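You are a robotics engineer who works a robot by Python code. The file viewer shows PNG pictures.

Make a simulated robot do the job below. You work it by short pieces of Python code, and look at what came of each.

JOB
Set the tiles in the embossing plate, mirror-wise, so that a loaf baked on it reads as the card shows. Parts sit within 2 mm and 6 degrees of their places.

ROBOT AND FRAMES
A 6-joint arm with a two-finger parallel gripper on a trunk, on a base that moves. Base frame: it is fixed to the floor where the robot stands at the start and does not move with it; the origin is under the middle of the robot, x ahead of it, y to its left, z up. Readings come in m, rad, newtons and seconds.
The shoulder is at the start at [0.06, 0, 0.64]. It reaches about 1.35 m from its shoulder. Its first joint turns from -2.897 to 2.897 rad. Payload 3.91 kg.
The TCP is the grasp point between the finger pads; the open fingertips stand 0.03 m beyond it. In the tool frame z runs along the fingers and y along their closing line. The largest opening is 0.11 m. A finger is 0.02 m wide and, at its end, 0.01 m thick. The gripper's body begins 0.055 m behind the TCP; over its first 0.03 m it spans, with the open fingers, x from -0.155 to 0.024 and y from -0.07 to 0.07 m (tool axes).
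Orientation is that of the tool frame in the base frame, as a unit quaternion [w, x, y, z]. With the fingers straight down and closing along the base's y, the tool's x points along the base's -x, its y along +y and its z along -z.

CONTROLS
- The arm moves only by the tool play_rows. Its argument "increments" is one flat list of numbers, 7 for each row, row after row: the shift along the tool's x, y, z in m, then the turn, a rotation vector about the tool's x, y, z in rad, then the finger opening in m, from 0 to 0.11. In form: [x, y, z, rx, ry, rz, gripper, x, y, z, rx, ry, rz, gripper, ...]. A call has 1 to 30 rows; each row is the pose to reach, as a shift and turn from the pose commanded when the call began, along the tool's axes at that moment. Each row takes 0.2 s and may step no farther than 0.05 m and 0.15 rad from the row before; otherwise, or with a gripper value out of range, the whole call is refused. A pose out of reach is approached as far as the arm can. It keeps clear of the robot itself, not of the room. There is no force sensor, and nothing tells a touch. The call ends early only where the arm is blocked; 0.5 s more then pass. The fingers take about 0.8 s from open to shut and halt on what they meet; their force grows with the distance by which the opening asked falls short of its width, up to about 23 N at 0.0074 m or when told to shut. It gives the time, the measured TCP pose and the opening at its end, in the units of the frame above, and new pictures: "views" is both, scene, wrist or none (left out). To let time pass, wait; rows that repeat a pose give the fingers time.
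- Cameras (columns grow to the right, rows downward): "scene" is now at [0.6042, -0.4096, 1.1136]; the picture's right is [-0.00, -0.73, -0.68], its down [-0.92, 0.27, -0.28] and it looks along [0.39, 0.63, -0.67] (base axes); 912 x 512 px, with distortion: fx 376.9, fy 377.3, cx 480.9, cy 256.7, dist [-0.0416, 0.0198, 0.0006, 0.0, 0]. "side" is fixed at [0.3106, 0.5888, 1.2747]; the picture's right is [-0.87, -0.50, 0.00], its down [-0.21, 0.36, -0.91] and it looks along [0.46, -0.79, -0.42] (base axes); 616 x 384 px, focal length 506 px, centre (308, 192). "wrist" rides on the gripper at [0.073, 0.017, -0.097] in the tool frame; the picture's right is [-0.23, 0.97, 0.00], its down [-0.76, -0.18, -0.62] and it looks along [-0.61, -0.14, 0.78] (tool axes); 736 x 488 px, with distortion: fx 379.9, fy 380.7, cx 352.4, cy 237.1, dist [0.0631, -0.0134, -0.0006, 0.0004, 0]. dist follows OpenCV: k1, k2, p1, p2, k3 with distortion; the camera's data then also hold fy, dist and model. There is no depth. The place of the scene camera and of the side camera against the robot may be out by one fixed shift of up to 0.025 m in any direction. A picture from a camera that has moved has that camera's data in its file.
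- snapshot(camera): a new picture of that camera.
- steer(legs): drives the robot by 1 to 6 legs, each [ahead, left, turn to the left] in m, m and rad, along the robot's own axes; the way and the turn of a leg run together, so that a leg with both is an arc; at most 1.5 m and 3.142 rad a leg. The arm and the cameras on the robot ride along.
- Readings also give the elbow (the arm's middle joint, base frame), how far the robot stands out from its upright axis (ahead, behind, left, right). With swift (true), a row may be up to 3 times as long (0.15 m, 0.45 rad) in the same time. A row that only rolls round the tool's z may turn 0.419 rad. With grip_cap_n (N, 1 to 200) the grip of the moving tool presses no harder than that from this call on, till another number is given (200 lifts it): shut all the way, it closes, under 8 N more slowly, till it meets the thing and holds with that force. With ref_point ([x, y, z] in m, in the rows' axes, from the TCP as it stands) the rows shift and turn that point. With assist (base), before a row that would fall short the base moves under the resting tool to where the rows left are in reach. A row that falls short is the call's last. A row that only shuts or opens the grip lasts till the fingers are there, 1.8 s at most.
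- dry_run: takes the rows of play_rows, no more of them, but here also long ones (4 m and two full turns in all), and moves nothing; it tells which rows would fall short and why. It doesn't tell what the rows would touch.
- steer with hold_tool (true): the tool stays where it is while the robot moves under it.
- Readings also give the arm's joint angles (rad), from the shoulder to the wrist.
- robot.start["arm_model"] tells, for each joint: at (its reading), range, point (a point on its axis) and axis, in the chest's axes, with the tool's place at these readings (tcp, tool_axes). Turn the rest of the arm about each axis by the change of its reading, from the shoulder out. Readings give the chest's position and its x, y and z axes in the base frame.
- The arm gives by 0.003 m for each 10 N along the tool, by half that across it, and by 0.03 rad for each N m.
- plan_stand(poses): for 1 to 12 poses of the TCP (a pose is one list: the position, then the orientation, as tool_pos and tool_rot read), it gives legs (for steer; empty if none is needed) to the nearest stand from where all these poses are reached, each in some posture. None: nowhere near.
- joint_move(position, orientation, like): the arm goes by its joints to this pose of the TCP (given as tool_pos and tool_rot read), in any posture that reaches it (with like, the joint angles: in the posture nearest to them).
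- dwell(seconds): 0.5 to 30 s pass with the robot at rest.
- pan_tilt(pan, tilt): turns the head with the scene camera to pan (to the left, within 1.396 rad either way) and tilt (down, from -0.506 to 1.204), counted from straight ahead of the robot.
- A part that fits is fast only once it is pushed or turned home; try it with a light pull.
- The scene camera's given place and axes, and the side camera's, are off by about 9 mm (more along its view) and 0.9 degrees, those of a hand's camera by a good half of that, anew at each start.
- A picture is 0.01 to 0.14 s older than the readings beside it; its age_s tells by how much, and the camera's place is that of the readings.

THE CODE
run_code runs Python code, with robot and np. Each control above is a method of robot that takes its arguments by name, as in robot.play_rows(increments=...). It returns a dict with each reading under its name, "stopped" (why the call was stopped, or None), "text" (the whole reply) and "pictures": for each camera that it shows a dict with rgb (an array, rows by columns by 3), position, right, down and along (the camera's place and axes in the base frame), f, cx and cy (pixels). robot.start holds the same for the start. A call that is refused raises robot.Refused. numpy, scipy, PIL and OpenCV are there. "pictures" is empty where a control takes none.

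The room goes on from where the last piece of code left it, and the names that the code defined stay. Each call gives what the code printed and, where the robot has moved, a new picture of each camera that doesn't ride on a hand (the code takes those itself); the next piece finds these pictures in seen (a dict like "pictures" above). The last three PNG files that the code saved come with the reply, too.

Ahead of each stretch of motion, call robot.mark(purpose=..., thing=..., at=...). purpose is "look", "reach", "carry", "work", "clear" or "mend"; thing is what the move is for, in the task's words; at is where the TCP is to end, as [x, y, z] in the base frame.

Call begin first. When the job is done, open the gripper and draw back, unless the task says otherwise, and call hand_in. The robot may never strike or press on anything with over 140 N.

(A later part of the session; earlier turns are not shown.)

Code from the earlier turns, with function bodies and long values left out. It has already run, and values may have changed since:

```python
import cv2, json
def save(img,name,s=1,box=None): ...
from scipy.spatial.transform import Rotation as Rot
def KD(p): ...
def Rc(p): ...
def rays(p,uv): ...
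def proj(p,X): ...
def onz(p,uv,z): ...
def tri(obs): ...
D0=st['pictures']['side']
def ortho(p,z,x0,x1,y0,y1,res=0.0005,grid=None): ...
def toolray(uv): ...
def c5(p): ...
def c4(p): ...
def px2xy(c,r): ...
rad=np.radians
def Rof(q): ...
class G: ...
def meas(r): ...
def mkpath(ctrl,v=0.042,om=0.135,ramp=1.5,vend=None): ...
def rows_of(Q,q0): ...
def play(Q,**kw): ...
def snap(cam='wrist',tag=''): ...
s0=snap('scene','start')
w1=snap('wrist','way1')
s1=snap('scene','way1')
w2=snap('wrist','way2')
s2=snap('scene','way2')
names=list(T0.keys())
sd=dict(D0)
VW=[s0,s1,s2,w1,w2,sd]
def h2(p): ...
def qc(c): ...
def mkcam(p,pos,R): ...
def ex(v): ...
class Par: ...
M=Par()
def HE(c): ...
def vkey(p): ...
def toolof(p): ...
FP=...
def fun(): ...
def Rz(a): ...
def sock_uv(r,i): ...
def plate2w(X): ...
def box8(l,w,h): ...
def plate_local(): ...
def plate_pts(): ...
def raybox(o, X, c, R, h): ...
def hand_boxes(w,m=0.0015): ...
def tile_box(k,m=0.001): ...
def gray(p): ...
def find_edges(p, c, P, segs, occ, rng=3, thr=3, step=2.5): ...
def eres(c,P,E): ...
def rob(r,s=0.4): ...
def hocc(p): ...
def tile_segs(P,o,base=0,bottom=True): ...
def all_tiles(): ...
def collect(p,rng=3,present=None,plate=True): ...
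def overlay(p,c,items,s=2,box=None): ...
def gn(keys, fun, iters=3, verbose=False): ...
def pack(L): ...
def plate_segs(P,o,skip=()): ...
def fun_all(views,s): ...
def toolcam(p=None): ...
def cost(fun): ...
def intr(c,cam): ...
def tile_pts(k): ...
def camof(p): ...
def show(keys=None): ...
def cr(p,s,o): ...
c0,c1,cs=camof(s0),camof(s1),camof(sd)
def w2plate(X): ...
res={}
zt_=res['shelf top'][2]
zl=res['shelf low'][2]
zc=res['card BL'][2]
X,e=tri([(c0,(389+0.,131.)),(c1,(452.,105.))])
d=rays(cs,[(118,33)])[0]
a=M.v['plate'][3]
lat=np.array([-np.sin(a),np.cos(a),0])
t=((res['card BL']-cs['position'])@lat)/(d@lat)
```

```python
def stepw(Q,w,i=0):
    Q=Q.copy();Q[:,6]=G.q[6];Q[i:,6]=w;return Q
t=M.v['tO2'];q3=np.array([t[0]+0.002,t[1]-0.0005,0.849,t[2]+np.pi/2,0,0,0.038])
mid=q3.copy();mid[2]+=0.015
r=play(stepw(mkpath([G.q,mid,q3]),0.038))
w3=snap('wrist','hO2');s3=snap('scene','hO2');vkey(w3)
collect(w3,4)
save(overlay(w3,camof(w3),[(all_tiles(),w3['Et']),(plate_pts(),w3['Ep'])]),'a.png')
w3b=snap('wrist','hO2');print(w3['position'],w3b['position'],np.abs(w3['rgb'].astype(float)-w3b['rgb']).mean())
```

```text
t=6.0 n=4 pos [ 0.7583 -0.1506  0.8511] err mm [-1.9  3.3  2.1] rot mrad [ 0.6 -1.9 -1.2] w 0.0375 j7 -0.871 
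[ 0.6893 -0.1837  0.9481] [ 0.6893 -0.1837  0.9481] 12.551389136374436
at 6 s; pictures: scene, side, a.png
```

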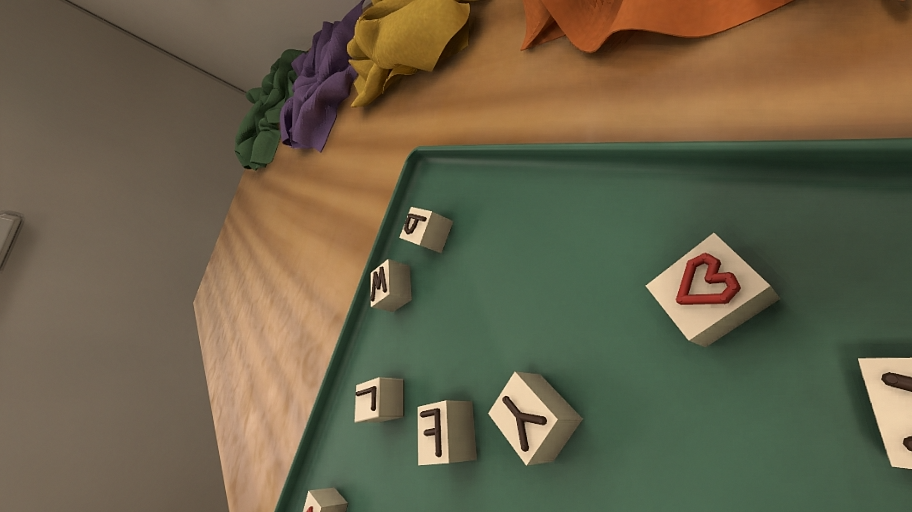

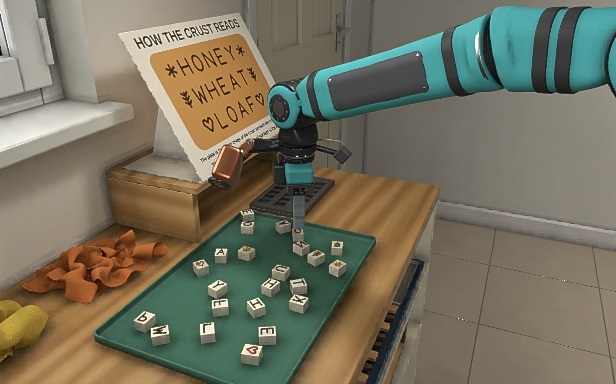

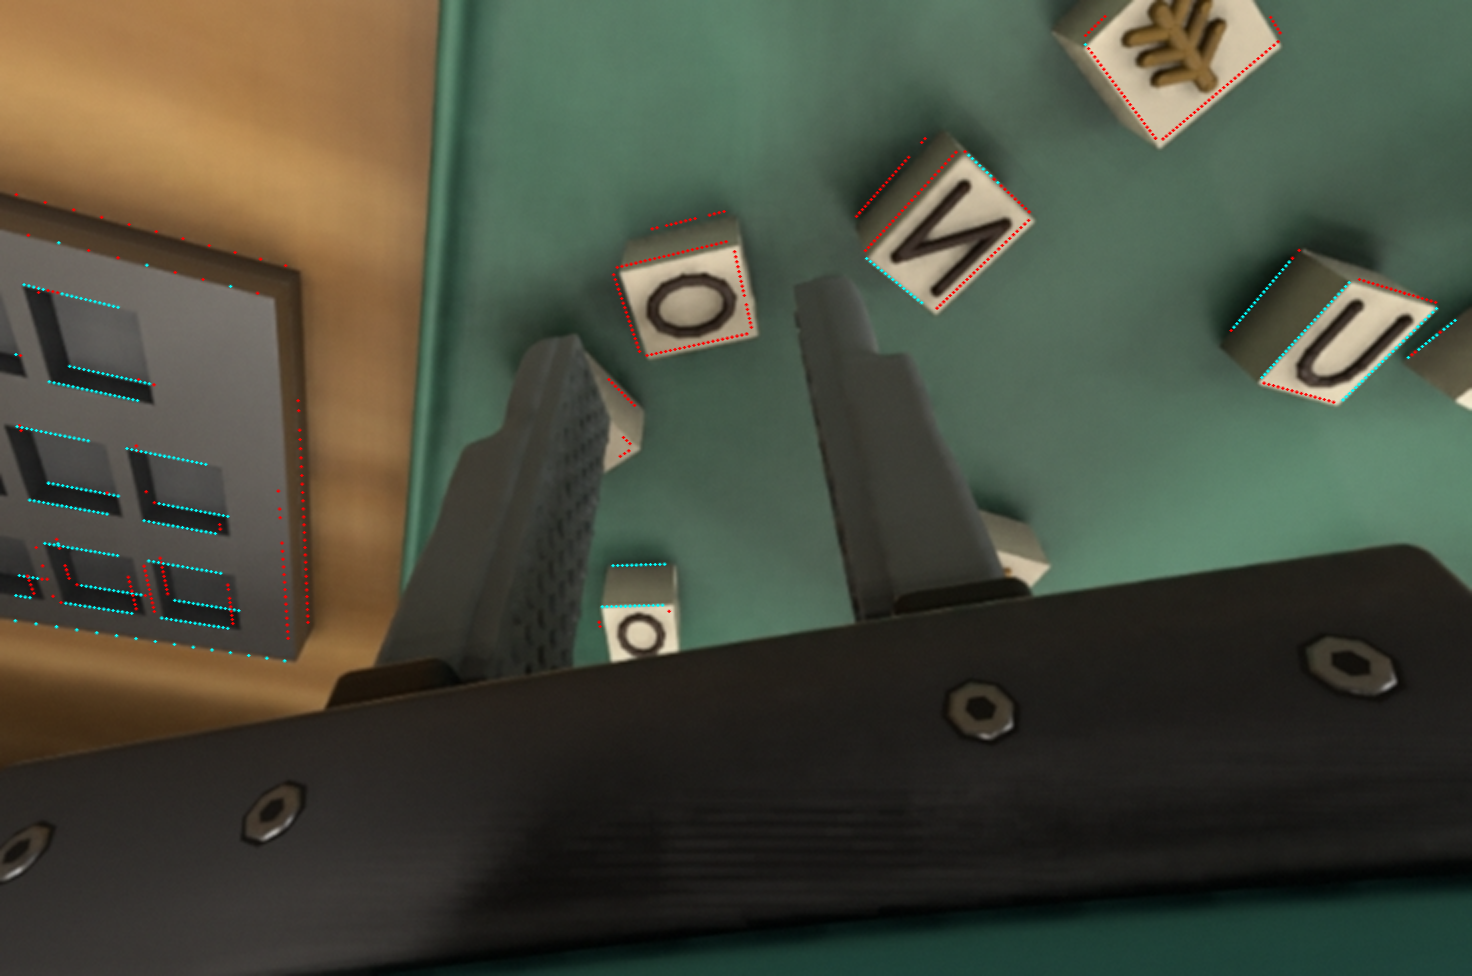

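```python
def fitview(p,seq=((6,2),(4,1),(2,0.4),(1.5,0.3))):
    k=vkey(p)
    for rng,s in seq:
        collect(p,rng);gn([k],lambda:fun_all([p],s),2)
    return toolof(p)
w3b['tag']='hO2b'
for p in (w3,w3b):
    tp,tR=fitview(p);print(tp,Rot.from_matrix(tR@Rof(p['q']).T).as_rotvec(),p['rgb'].mean(),p['age_s'])
M.add('xhO2',np.zeros(6),0.01);M.v['xhO2'][:]=M.v['xway2']
for rng,s in ((10,3),(6,2),(3,1)):
    collect(s3,rng);gn(['xhO2'],lambda:fun_all([s3],s),2)
VW=[s0,s1,s2,s3,w1,w2,w3,sd]
FP.append(((0.01,-0.019,0.03),h2((577,334))));FP.append(((-0.01,-0.019,0.03),h2((611,419))));FP.append(((0.01,0.019,0.03),h2((793,286))))
def refit(n=2):
  for rng,s in ((2,0.5),(1.5,0.3))[-n:]:
    for p in VW: collect(p,rng)
    gn([k for k in M.v if k[0]!='i' and k!='tilt' and (k[0] not in 'vx' or k[1:] in [p['tag'] for p in VW])],lambda:fun_all(VW,s),2)
  print([ (round(float(np.median(abs(np.r_[eres(camof(p),all_tiles(),p['Et']),eres(camof(p),plate_pts(),p['Ep'])]))),2),len(p['Et']),len(p['Ep'])) for p in VW])
refit();show(['wrist','zt','tdim','plate','pdim','tO2'])
for p in (w1,w2,w3):
    tp,tR=toolof(p);print(p['tag'],'fit-cmd',(tp-p['q'][:3])*1e3,'read-cmd',(p['tp']-p['q'][:3])*1e3,Rot.from_matrix(tR@Rof(p['q']).T).as_rotvec()*1e3)
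print(fun_all(VW,0.3)[0][-20:])
save(w3b['rgb'],'a.png',5,(230,90,470,300))
```

```text
[ 0.7577 -0.1525  0.8524] [ 0.0023  0.0007 -0.0004] 70.08685350588026 0.049
[ 0.7577 -0.1526  0.8524] [ 0.0023  0.0007 -0.0004] 82.63774334016394 0.049
Traceback (most recent call last):
  File "code21", line 20, in <module>
    refit();show(['wrist','zt','tdim','plate','pdim','tO2'])
    ~~~~~^^
  File "code21", line 18, in refit
    gn([k for k in M.v if k[0]!='i' and k!='tilt' and (k[0] not in 'vx' or k[1:] in [p['tag'] for p in VW])],lambda:fun_all(VW,s),2)
                                                                                     ~^^^^^^^
KeyError: 'tag'
at 6 s; pictures: none, as the robot has not moved
```

```python
sd['tag']='side'
refit();show(['wrist','zt','tdim','plate','pdim','tO2'])
for p in (w1,w2,w3):
    tp,tR=toolof(p);print(p['tag'],'fit-cmd',(tp-p['q'][:3])*1e3,'read-cmd',(p['tp']-p['q'][:3])*1e3,Rot.from_matrix(tR@Rof(p['q']).T).as_rotvec()*1e3)
print(fun_all(VW,0.3)[0][-20:])
def drawtool(im,s,box,w):
    c=toolcam()
    for sg in (1,-1):
        for a,b in (((.01,w/2,.03),(-.01,w/2,.03)),((.01,w/2,.03),(.01,w/2,-.05)),((-.01,w/2,.03),(-.01,w/2,-.05)),((.01,w/2,.03),(.01,w/2+.01,.03)),((.01,w/2+.01,.03),(.01,w/2+.01,.01))):
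            X=np.linspace(a,b,12)*[1,sg,1]
            for u in proj(c,X): cv2.circle(im,tuple(int(round(v)) for v in (u-box[:2]+.5)*s-.5),1,(255,255,0),-1)
    return im
box=np.array((230,90,470,300));im=cv2.resize(w3b['rgb'][90:300,230:470],None,fx=5,fy=5,interpolation=cv2.INTER_CUBIC)
im=(255*(im/255.)**0.7).astype(np.uint8)
save(drawtool(im,5,box,0.038),'a.png')
```

```text
[(0.09, 547, 825), (0.08, 624, 2), (0.07, 751, 0), (0.08, 656, 0), (0.1, 251, 691), (0.08, 518, 884), (0.08, 458, 608), (0.19, 453, 0)]
wrist [-0.0044  0.0009  0.0056 -0.0021 -0.0059  0.0039] [0.0003 0.0003 0.0004 0.0018 0.0021 0.0026]
zt [0.7988] [0.0013]
tdim [0.0242 0.0202 0.0158] [0.0002 0.0001 0.0001]
plate [ 0.8754 -0.3224  0.7906  0.1343] [0.0015 0.0009 0.0014 0.003 ]
pdim [0.0641 0.1002 0.0244 0.0204 0.0401 0.025  0.0067 0.0137] [0.0004 0.0006 0.0002 0.0001 0.0003 0.0002 0.0001 0.0002]
tO2 (array([ 0.7593, -0.1521]), -52.4) [0.0008 0.0006 0.0073]
way1 fit-cmd [-2.0659 -0.1835 -0.3205] read-cmd [-2.2  0.1 -0.1] [-1.3018  0.2376  1.9837]
way2 fit-cmd [-2.908   2.3935  0.235 ] read-cmd [-2.9  1.3  0.5] [ 1.5246  5.3137 -1.9931]
hO2 fit-cmd [-2.0916  2.4476  2.5549] read-cmd [-1.8933  3.3022  2.1   ] [ 1.3956  0.0487 -0.8502]
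[-0.0046 -1.9048  0.4101  0.4973  0.5893 -0.5958 -0.2073  1.8838  0.0418 -1.2335  0.8375  2.1439 -1.1853 -0.4669  0.3403 -1.0592  0.7996  1.7735 -1.3538
 -0.5688]
at 6 s; pictures: a.png
```

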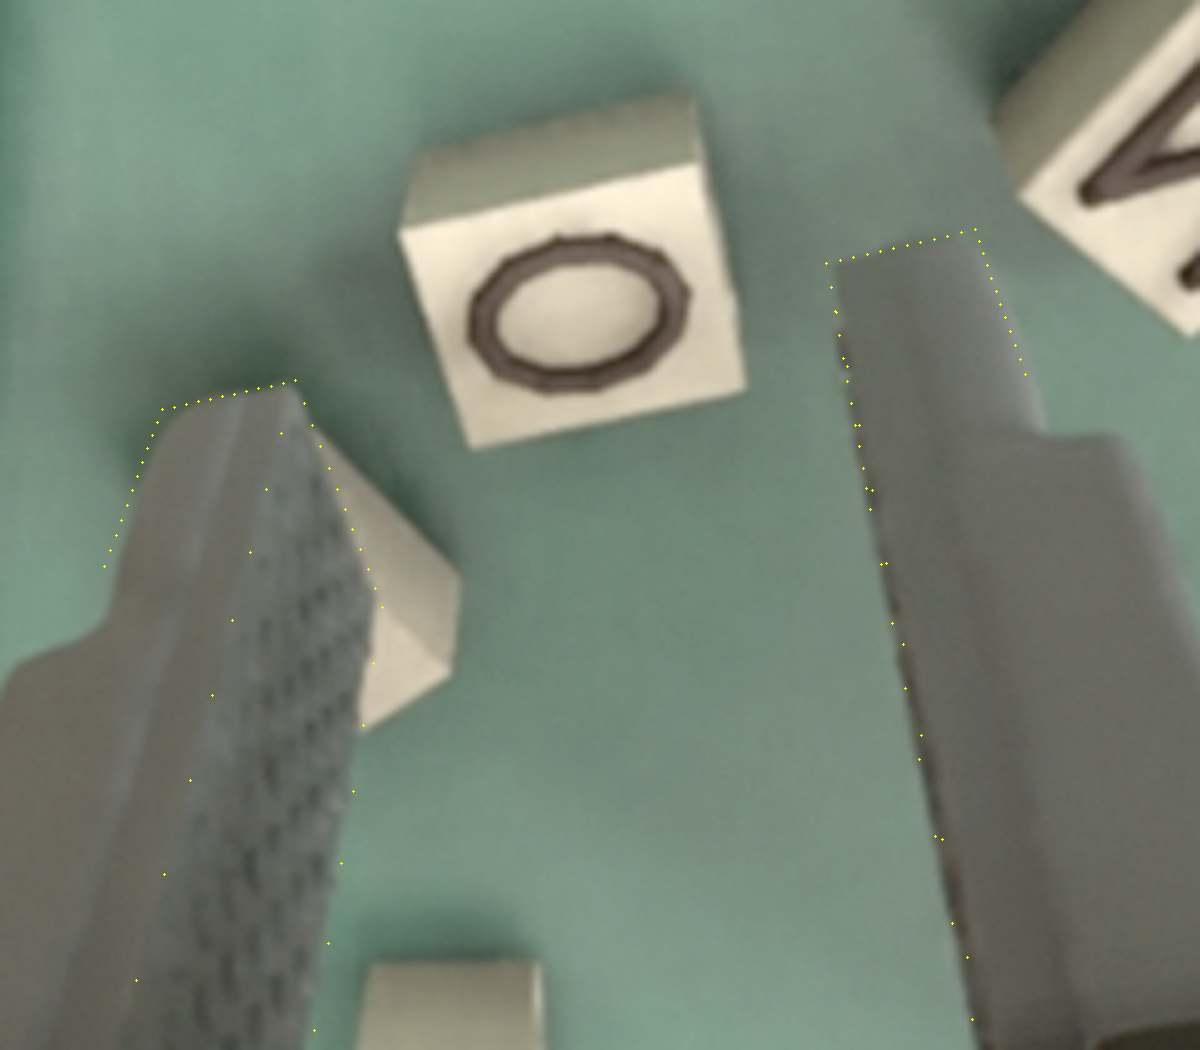

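```python
def delta(p,goal):
    # command that takes the measured pose of picture p to the goal (x,y,z)
    tp,tR=toolof(p);q=G.q.copy();q[:3]+=np.array(goal)-tp;return q
def report(p):
    tp,tR=toolof(p);print(p['tag'],'true',tp,'fit-cmd',((tp-p['q'][:3])*1e3).round(2),'read-cmd',((p['tp']-p['q'][:3])*1e3).round(1),'rot',(Rot.from_matrix(tR@Rof(p['q']).T).as_rotvec()*1e3).round(1))
t=M.v['tO2'];q4=delta(w3,[t[0],t[1],M.v['zt'][0]-0.007+0.03])
r=play(mkpath([G.q,q4],v=0.02))
w4=snap('wrist','gO2');fitview(w4);report(w4);print(t,M.v['zt'])
save(overlay(w4,camof(w4),[(all_tiles(),w4['Et']),(plate_pts(),w4['Ep'])]),'a.png')
tp,tR=toolof(w4);d=tR.T@(np.array([t[0],t[1],M.v['zt'][0]])-tp);print('tile top in tool',d)
if abs(d[0])<0.002 and abs(d[1])<0.002 and abs(d[2]-0.023)<0.002:
    q=G.q.copy();q[6]=0.020;r=play([q])
    w5=snap('wrist','cO2');save(w5['rgb'],'b.png',5,(230,90,470,300))
```

```text
t=7.0 n=3 pos [ 0.76   -0.1539  0.8208] err mm [-1.4  0.7  1.6] rot mrad [ 2.5 -1.2 -1.2] w 0.0375 j7 -0.873 
gO2 true [ 0.7598 -0.153   0.8205] fit-cmd [-1.62  1.55  1.22] read-cmd [-1.4  0.7  1.6] rot [ 3.1 -0.8 -1. ]
[ 0.7593 -0.1521 -0.9154] [0.7988]
tile top in tool [-0.0001  0.001   0.0217]
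t=7.7 n=1 pos [ 0.7598 -0.1539  0.8212] err mm [-1.6  0.7  2. ] rot mrad [ 2.5 -1.2 -1.2] w 0.0233 j7 -0.873
at 8 s; pictures: scene, side, a.png, b.png
```

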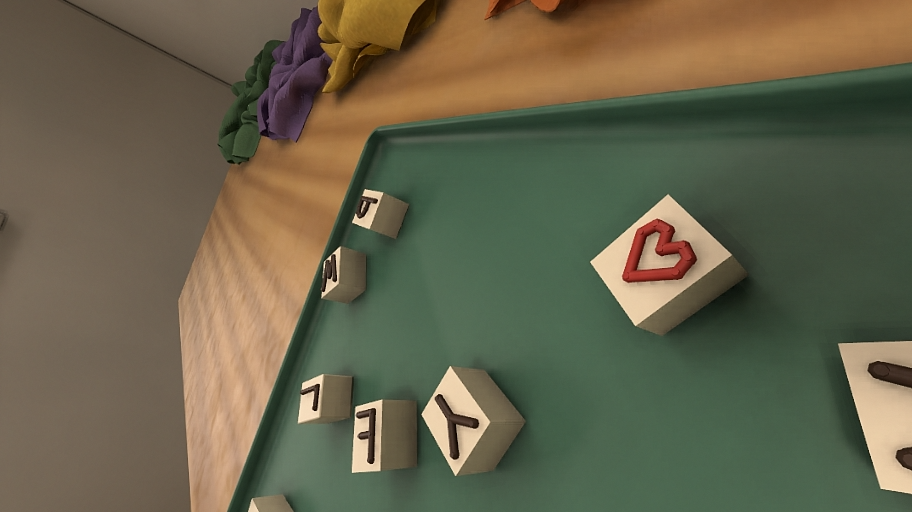

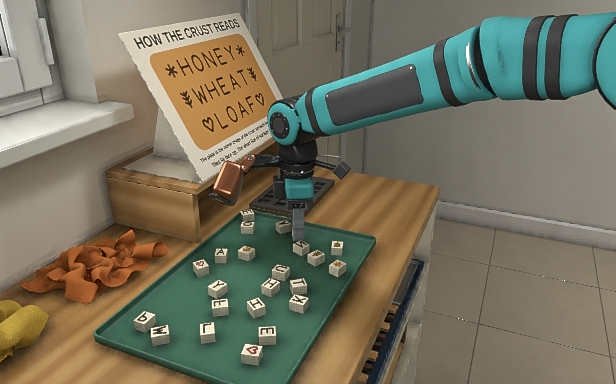

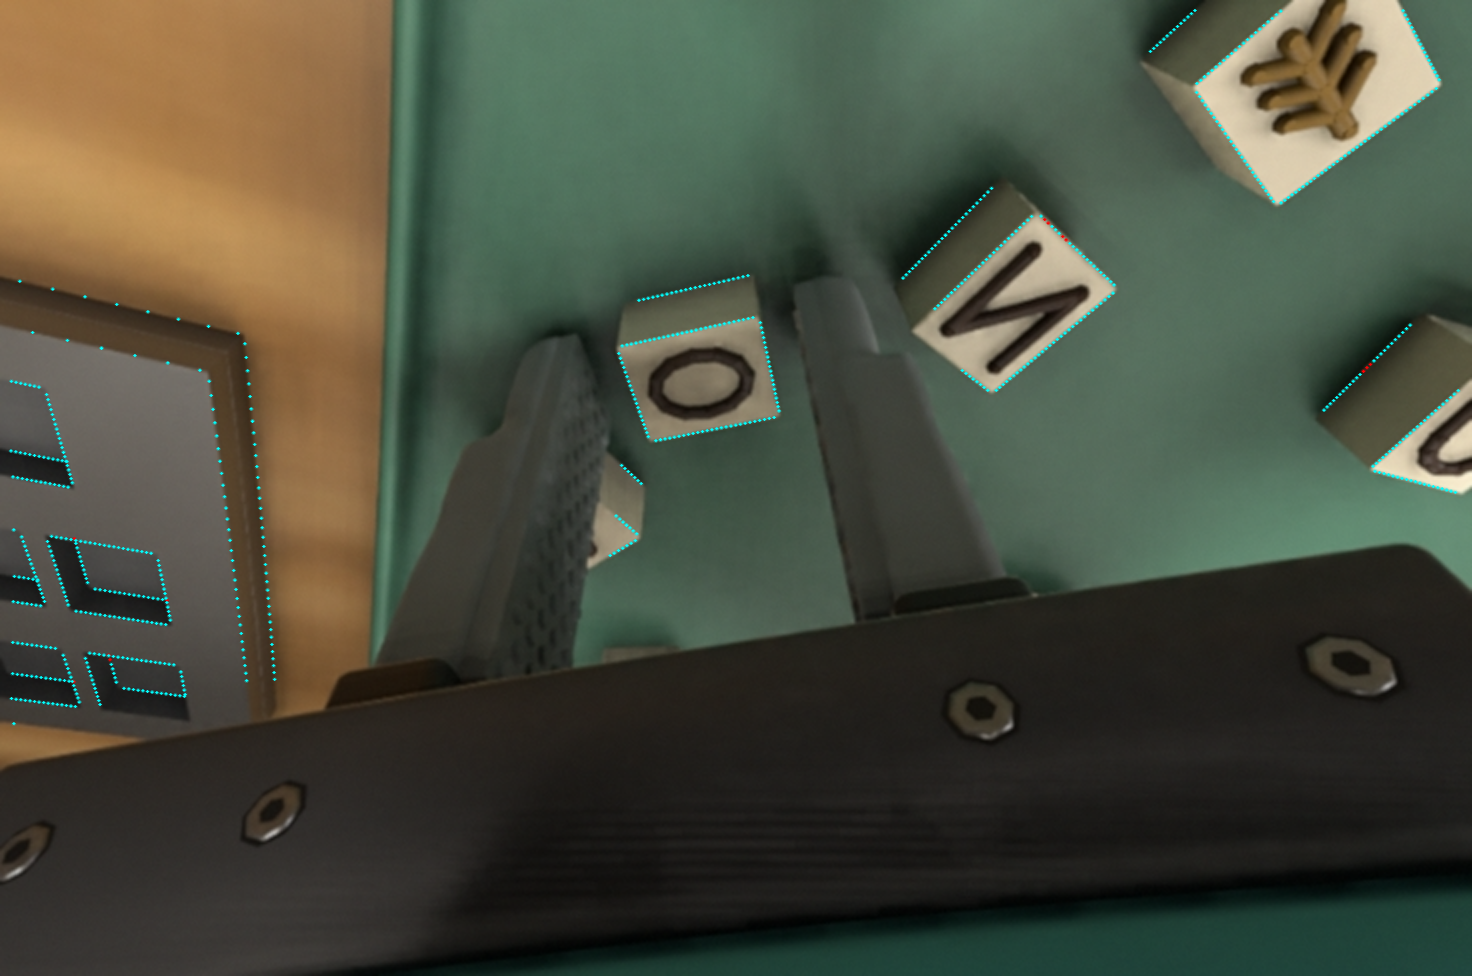

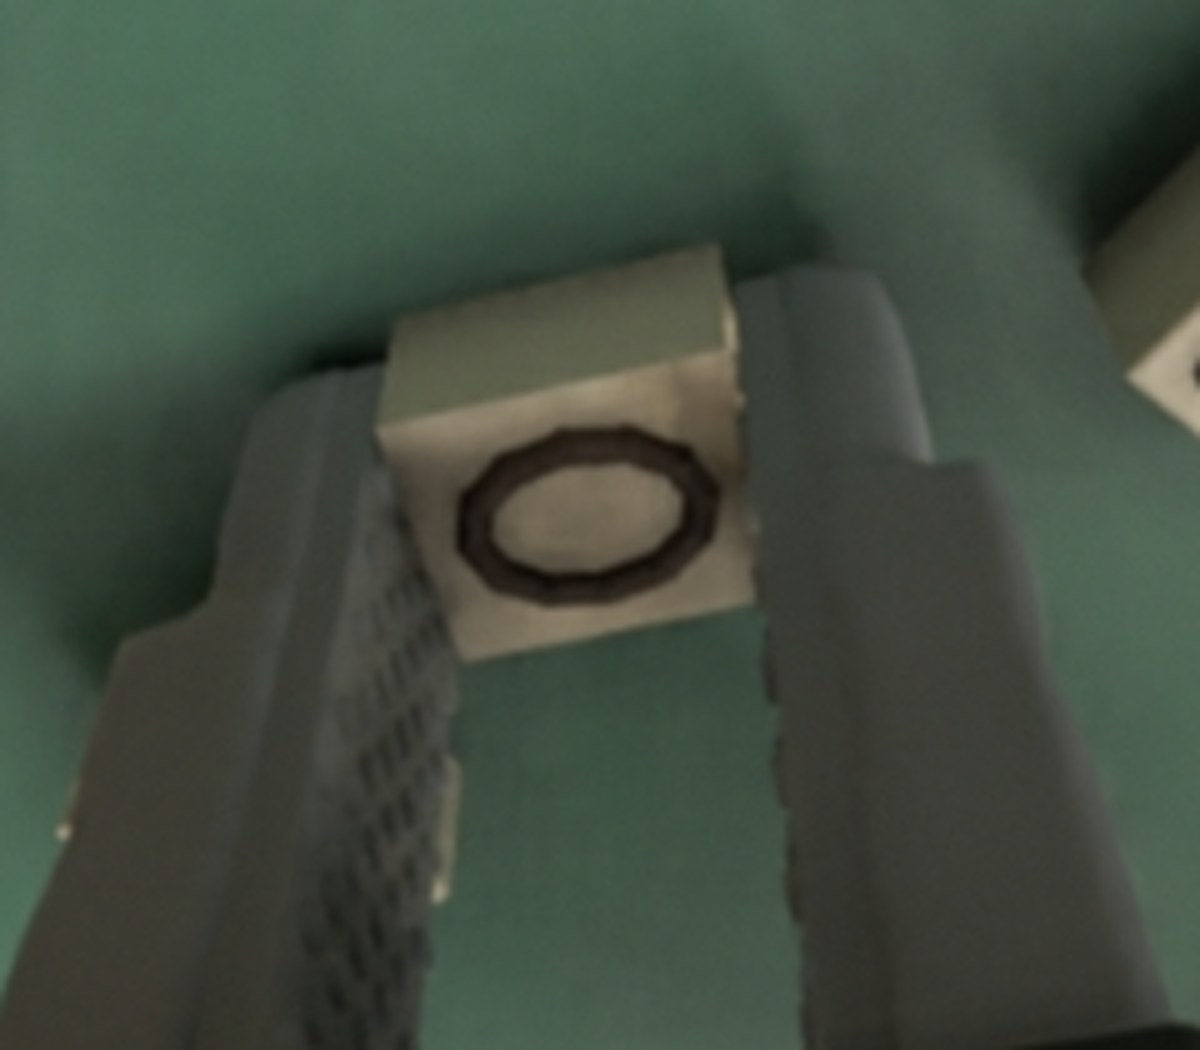

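```python
VW.append(w4);refit(1);show(['wrist','zt','tdim','plate','pdim'])
HB={'body':((-0.024,0.024),(-0.063,0.063),(-0.10,-0.055)),'box':((-0.04,-0.02),(-0.025,0.025),(-0.10,-0.06)),'wrist':((-0.04,0.04),(-0.04,0.04),(-0.17,-0.10)),
    'wcam':((0.06,0.10),(-0.005,0.045),(-0.125,-0.08)),'scam':((-0.158,-0.085),(-0.02,0.07),(-0.14,-0.055)),'arm':((-0.1,-0.04),(-0.015,0.015),(-0.145,-0.115))}
def boxedges(b,n=10):
    import itertools
    C=np.array(list(itertools.product(*b)));P=[]
    for i in range(8):
        for j in range(i):
            if (C[i]!=C[j]).sum()==1: P.append(np.linspace(C[i],C[j],n))
    return np.vstack(P)
def side_hand(rgb,tp,tR,s=6,h=70):
    c=camof(sd);u0=proj(c,tp+tR@[-0.03,0,-0.07])[0].astype(int);x0=max(0,u0[0]-h-30);y0=max(0,u0[1]-h)
    im=cv2.resize(rgb[y0:u0[1]+h,x0:u0[0]+h+30],None,fx=s,fy=s,interpolation=cv2.INTER_CUBIC);im=(255*(im/255.)**0.75).astype(np.uint8)
    for (k,b),col in zip(HB.items(),[(255,255,0),(255,0,255),(255,255,255),(0,255,0),(255,0,0),(0,0,255)]):
        for u in proj(c,tp+boxedges(b,14)@tR.T): cv2.circle(im,tuple(int(round(v)) for v in (u-[x0,y0]+.5)*s-.5),1,col,-1)
    for sg in (1,-1):
        for u in proj(c,tp+boxedges(((-.01,.01),(sg*G.last['width']/2,sg*(G.last['width']/2+.01)),(0.01,0.03)),5)@tR.T): cv2.circle(im,tuple(int(round(v)) for v in (u-[x0,y0]+.5)*s-.5),1,(0,255,255),-1)
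    return im
save(side_hand(seen['side']['rgb'],*toolof(w4)),'a.png')
save(side_hand(D0['rgb'],s0['tp'],s0['tR']),'b.png')
```

```text
[(0.08, 545, 825), (0.07, 624, 2), (0.07, 751, 0), (0.08, 656, 0), (0.11, 251, 691), (0.08, 518, 884), (0.08, 458, 608), (0.19, 454, 0), (0.09, 450, 371)]
wrist [-0.0044  0.0009  0.0056 -0.0022 -0.0057  0.0042] [0.0003 0.0003 0.0004 0.0016 0.0018 0.0025]
zt [0.7992] [0.001]
tdim [0.0242 0.0201 0.0159] [0.0001 0.0001 0.0001]
plate [ 0.875  -0.3225  0.7909  0.1339] [0.0013 0.0008 0.0011 0.0028]
pdim [0.064  0.1001 0.0244 0.0204 0.04   0.025  0.0068 0.0137] [0.0003 0.0005 0.0001 0.0001 0.0002 0.0001 0.0001 0.0001]
at 8 s; pictures: a.png, b.png
```

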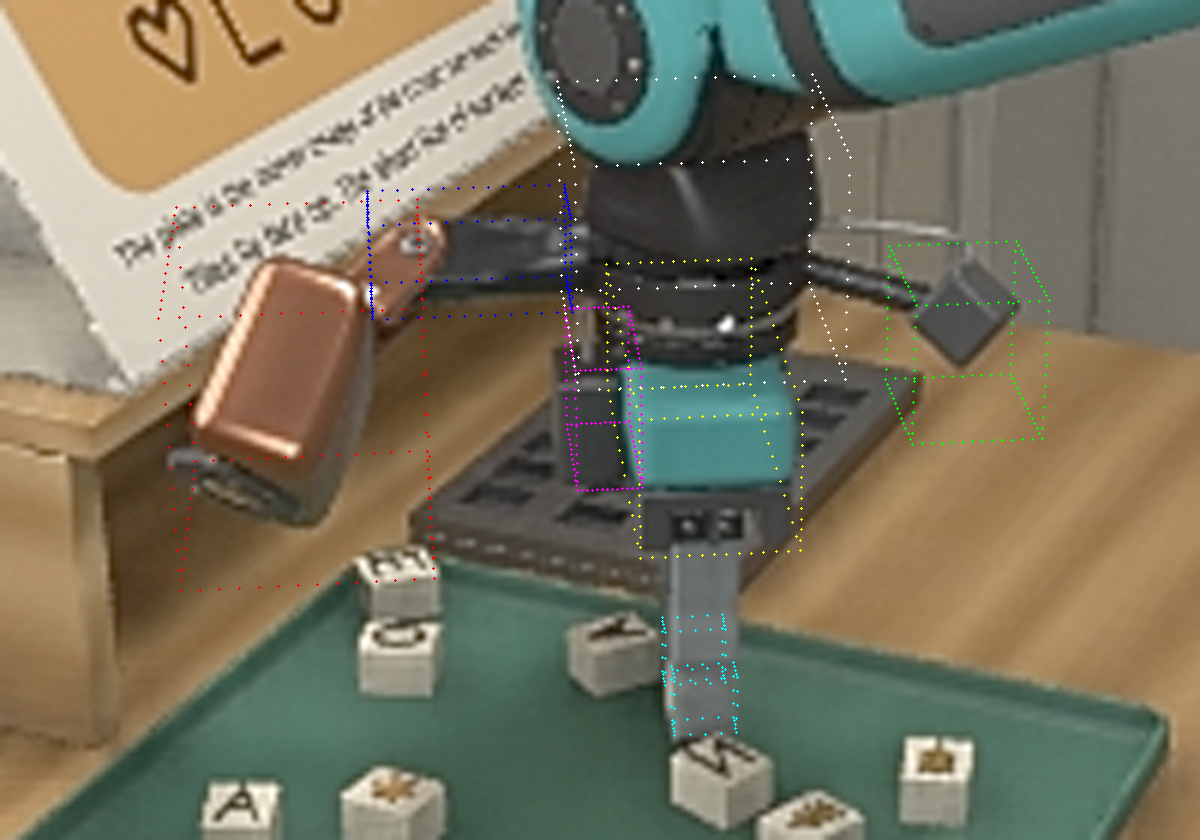

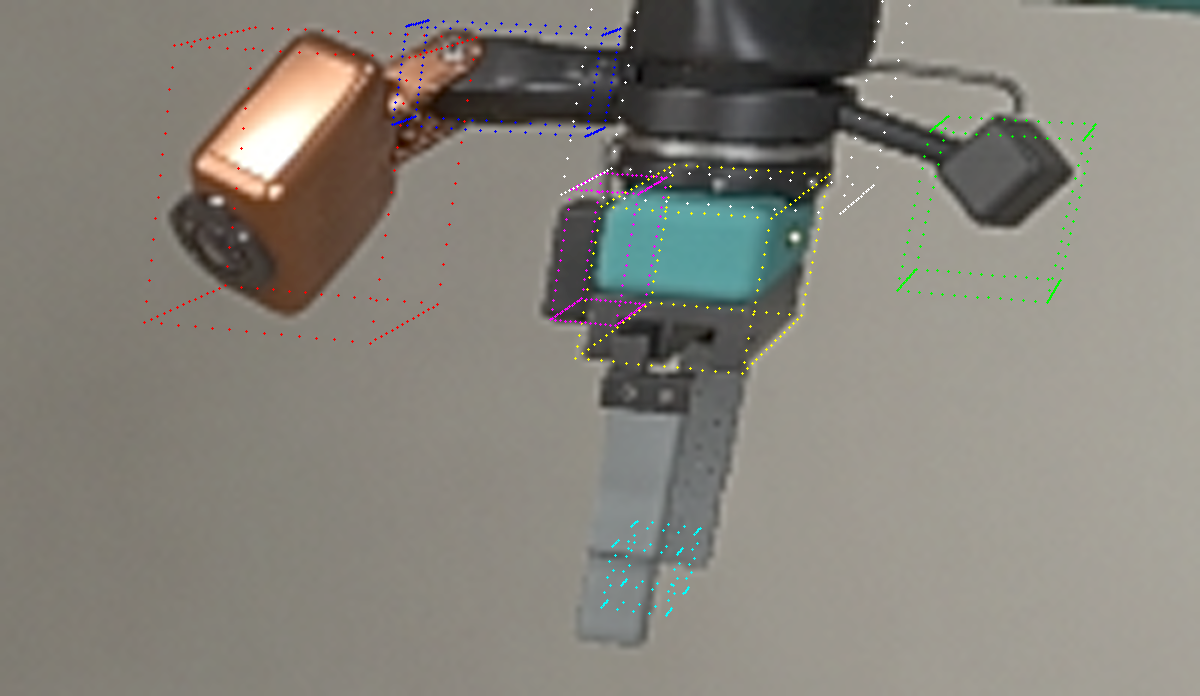

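```python
HB['wcam']=((0.06,0.102),(-0.005,0.045),(-0.13,-0.088))
def boxsurf(b,d=0.006):
    g=[np.linspace(lo,hi,max(2,int((hi-lo)/d)+1)) for lo,hi in b];X=np.stack(np.meshgrid(*g,indexing='ij'),-1)
    m=np.ones(X.shape[:3],bool);m[1:-1,1:-1,1:-1]=False;return X[m]
HP={k:boxsurf(b) for k,b in HB.items()};HP['upper']=boxsurf(((-.055,.055),(-.055,.055),(-0.27,-0.17)),0.015)
def sdbox(X,lo,hi):
    lo=np.array(lo);hi=np.array(hi);q=abs(X-(lo+hi)/2)-(hi-lo)/2
    return np.linalg.norm(np.maximum(q,0),axis=1)+np.minimum(q.max(1),0)
def envd(Xw):
    X=w2plate(Xw)
    d=np.minimum(sdbox(X,(0.073,-0.21,0.093),(0.33,0.270,0.1045)),sdbox(X,(0.078,0.25,-0.02),(0.33,0.265,0.1)))
    a=rad(30);Y=X-[0.072,0,0.110];Yc=np.c_[Y[:,0]*np.cos(a)-Y[:,2]*np.sin(a),Y[:,1],Y[:,0]*np.sin(a)+Y[:,2]*np.cos(a)]
    return np.minimum(d,sdbox(Yc,(0,-0.19,-0.002),(0.1,0.252,0.30)))
def clear(q,off=None):
    R=Rof(q);p=q[:3]+(G.off if off is None else off)
    return min((round(float(envd(p+P@R.T).min())*1000,1),k) for k,P in HP.items())
def pathclear(Q):
    Q=np.vstack([G.q,Q]);Q=np.vstack([Q[1:],(Q[1:]+Q[:-1])/2]);return min(clear(q) for q in Q)
G.off=np.array([-0.0018,0.0015,0.0013])
M.add('held',[0,0,0.022,0,0,0],[0.004,0.0006,0.004,0.03,0.1,0.01])
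def held_local():
    h=M.v['held'];B=box8(*M.v['tdim'])@np.array([[0,1,0],[1,0,0],[0,0,-1.]])   # length along tool y, bottom toward +z
    return h[:3]+B@ex(h[3:]).T
def held_segs(P,o):
    ctr=P[:4].mean(0);S=[]
    for i in range(4):
        j=(i+1)%4;mid=(P[i]+P[j])/2;nn=(mid-ctr)/np.linalg.norm(mid-ctr)
        if nn[1]>0.7: continue
        S.append((i,j,-1,ctr))
        if nn[0]>0.7:
            cf=(P[i]+P[j]+P[4+i]+P[4+j])/4
            S+=[(4+i,4+j,0,mid),(i,4+i,0,cf),(j,4+j,0,cf)]
    return S
def fitheld(p,seq=((5,1.5),(3,0.6),(1.5,0.3))):
    c=toolcam()
    for rng,s in seq:
        P=held_local();E=find_edges(p,c,P,held_segs(P,c['position']),[],rng,thr=3,step=1.5)
        gn(['held'],lambda:pack([(eres(c,held_local(),E),s,1.0)]),2)
    p['Eh']=E;p['held']=M.v['held'].copy();print('held',(M.v['held']*1000).round(1),'sg',(M.sg['held']*1e3).round(1),'res',np.median(abs(eres(c,held_local(),E))).round(2),len(E))
fitheld(w5)
present=[k for k in names if k!='O2'];G.placed={}
PSI=M.v['plate'][3]+np.pi/2
goal=plate2w(sock_uv(2,3)+[0,0,0.007+0.016+0.0217])
robot.mark(purpose='carry',thing='tile O',at=[float(a) for a in goal-[0,0,0.014]])
qa=G.q.copy();qa[2]+=0.05
qe=np.r_[goal-G.off,PSI,0,0,G.q[6]];qb=qe.copy();qb[2]=qa[2]
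Q=mkpath([G.q,qa,qb,qe]);print(len(Q),pathclear(Q))
if pathclear(Q)[0]>8:
    r=play(Q);w6=snap('wrist','pO2');w6['tiles']=present
    fitheld(w6);save(w6['rgb'],'a.png',2)
```

```text
held [-0.2 -0.1 21.2 11.7 -1.  -2.4] sg [ 0.2  0.1  0.3 12.7  5.   6.8] res 0.1 174
10 (16.1, 'scam')
t=10.3 n=10 pos [ 0.8371 -0.3411  0.8376] err mm [-1.8  0.6  3.3] rot mrad [ 0.2 -2.8  0.6] w 0.0233 j7 -2.121 
held [-0.   0.  20.8 10.1 -0.9 -2.5] sg [ 0.2  0.1  0.4 13.1  5.8  6.6] res 0.11 147
at 10 s; pictures: scene, side, a.png
```

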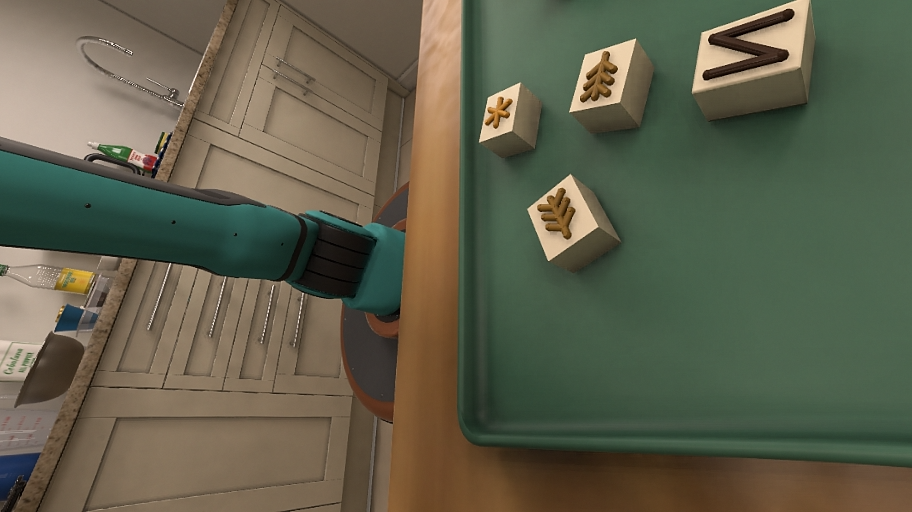

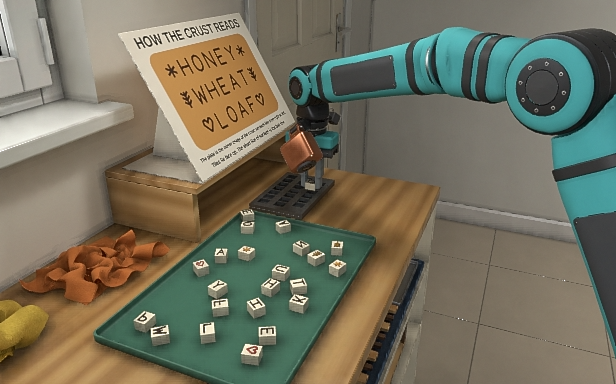

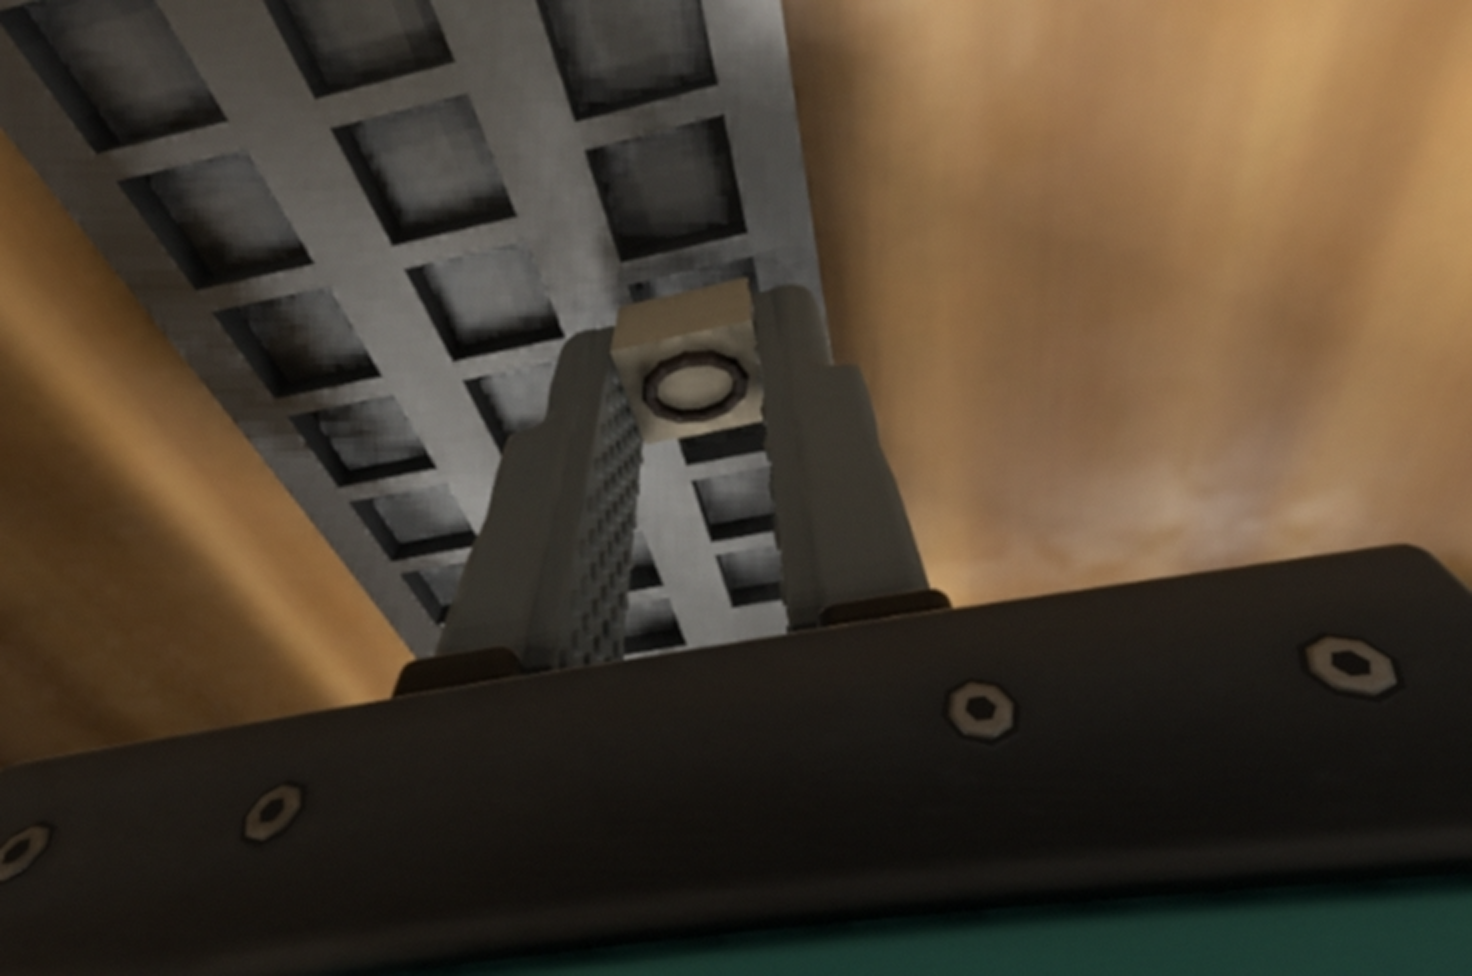

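```python
def hocc(p):
    if p['cam']!='wrist': return []
    tp,tR=toolof(p);B=[(tp+tR@c,tR,h) for c,h in hand_boxes(p['w'])]
    if 'held' in p: h=p['held'];B.append((tp+tR@(h[:3]+ex(h[3:])@[0,0,0.008]),tR@ex(h[3:]),np.array([0.0115,0.0135,0.0095])))
    for s in p.get('placed',()): B.append((plate2w(sock_uv(*s)+[0,0,0.002]),Rz(M.v['plate'][3]),np.array([0.0132,0.0112,0.009])))
    return B
def tile_vs_sock(p,s,verbose=True):
    tp,tR=toolof(p);M.v['held']=p['held'].copy();B=w2plate(tp+held_local()@tR.T)-sock_uv(*s)
    bc=B[4:].mean(0);e=(B[0]+B[1]-B[2]-B[3]);e=e*np.sign(e[0]);f=(B[0]+B[3]-B[1]-B[2]);f=f*np.sign(f[1])
    ang=np.degrees([np.arctan2(e[1],e[0]),np.arctan2(e[2],e[0]),np.arctan2(f[2],f[1])])
    if verbose: print('tile bottom centre - socket (u,v,z mm)',(bc*1e3).round(2),'yaw,pitch(far up),roll',ang.round(2))
    return B,ang
fitview(w6);report(w6);B,ang=tile_vs_sock(w6,(2,3))
VW.append(w6);refit(1);show(['wrist','zt','tdim','plate','pdim']);fitheld(w6);report(w6);B,ang=tile_vs_sock(w6,(2,3))
im=overlay(w6,camof(w6),[(plate_pts(),w6['Ep'])],3,(0,0,450,340));save(im,'a.png')
save(overlay(w6,toolcam(),[(held_local(),w6['Eh'])],8,(270,110,420,250)),'b.png')
save(side_hand(seen['side']['rgb'],*toolof(w6)),'c.png')
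```

```text
pO2 true [ 0.8381 -0.3409  0.8375] fit-cmd [-0.82  0.84  3.17] read-cmd [-1.8  0.6  3.3] rot [-0.4  0.2  0.9]
tile bottom centre - socket (u,v,z mm) [ 0.99 -0.77  9.92] yaw,pitch(far up),roll [0.19 0.56 0.03]
[(0.08, 547, 825), (0.07, 624, 2), (0.07, 751, 0), (0.08, 655, 0), (0.11, 250, 691), (0.08, 516, 883), (0.08, 456, 608), (0.19, 454, 0), (0.09, 452, 372), (0.12, 0, 1013)]
wrist [-0.0044  0.0009  0.0056 -0.0028 -0.0059  0.0049] [0.0003 0.0003 0.0004 0.0014 0.0015 0.0023]
zt [0.7994] [0.0007]
tdim [0.0241 0.0201 0.0158] [0.0001 0.0001 0.0001]
plate [ 0.8746 -0.3226  0.7911  0.1327] [0.0007 0.0005 0.0007 0.0025]
pdim [0.064  0.0999 0.0244 0.0204 0.04   0.025  0.0068 0.0137] [0.0002 0.0003 0.0001 0.0001 0.0001 0.0001 0.     0.0001]
held [ 0.1  0.  20.7  9.2 -0.8 -2.1] sg [ 0.2  0.1  0.4 13.1  5.8  6.6] res 0.11 148
pO2 true [ 0.8376 -0.3408  0.8375] fit-cmd [-1.3   0.92  3.23] read-cmd [-1.8  0.6  3.3] rot [-0.8 -0.8  0.3]
tile bottom centre - socket (u,v,z mm) [ 0.98 -0.77  9.92] yaw,pitch(far up),roll [ 0.21  0.57 -0.01]
at 10 s; pictures: a.png, b.png, c.png
```

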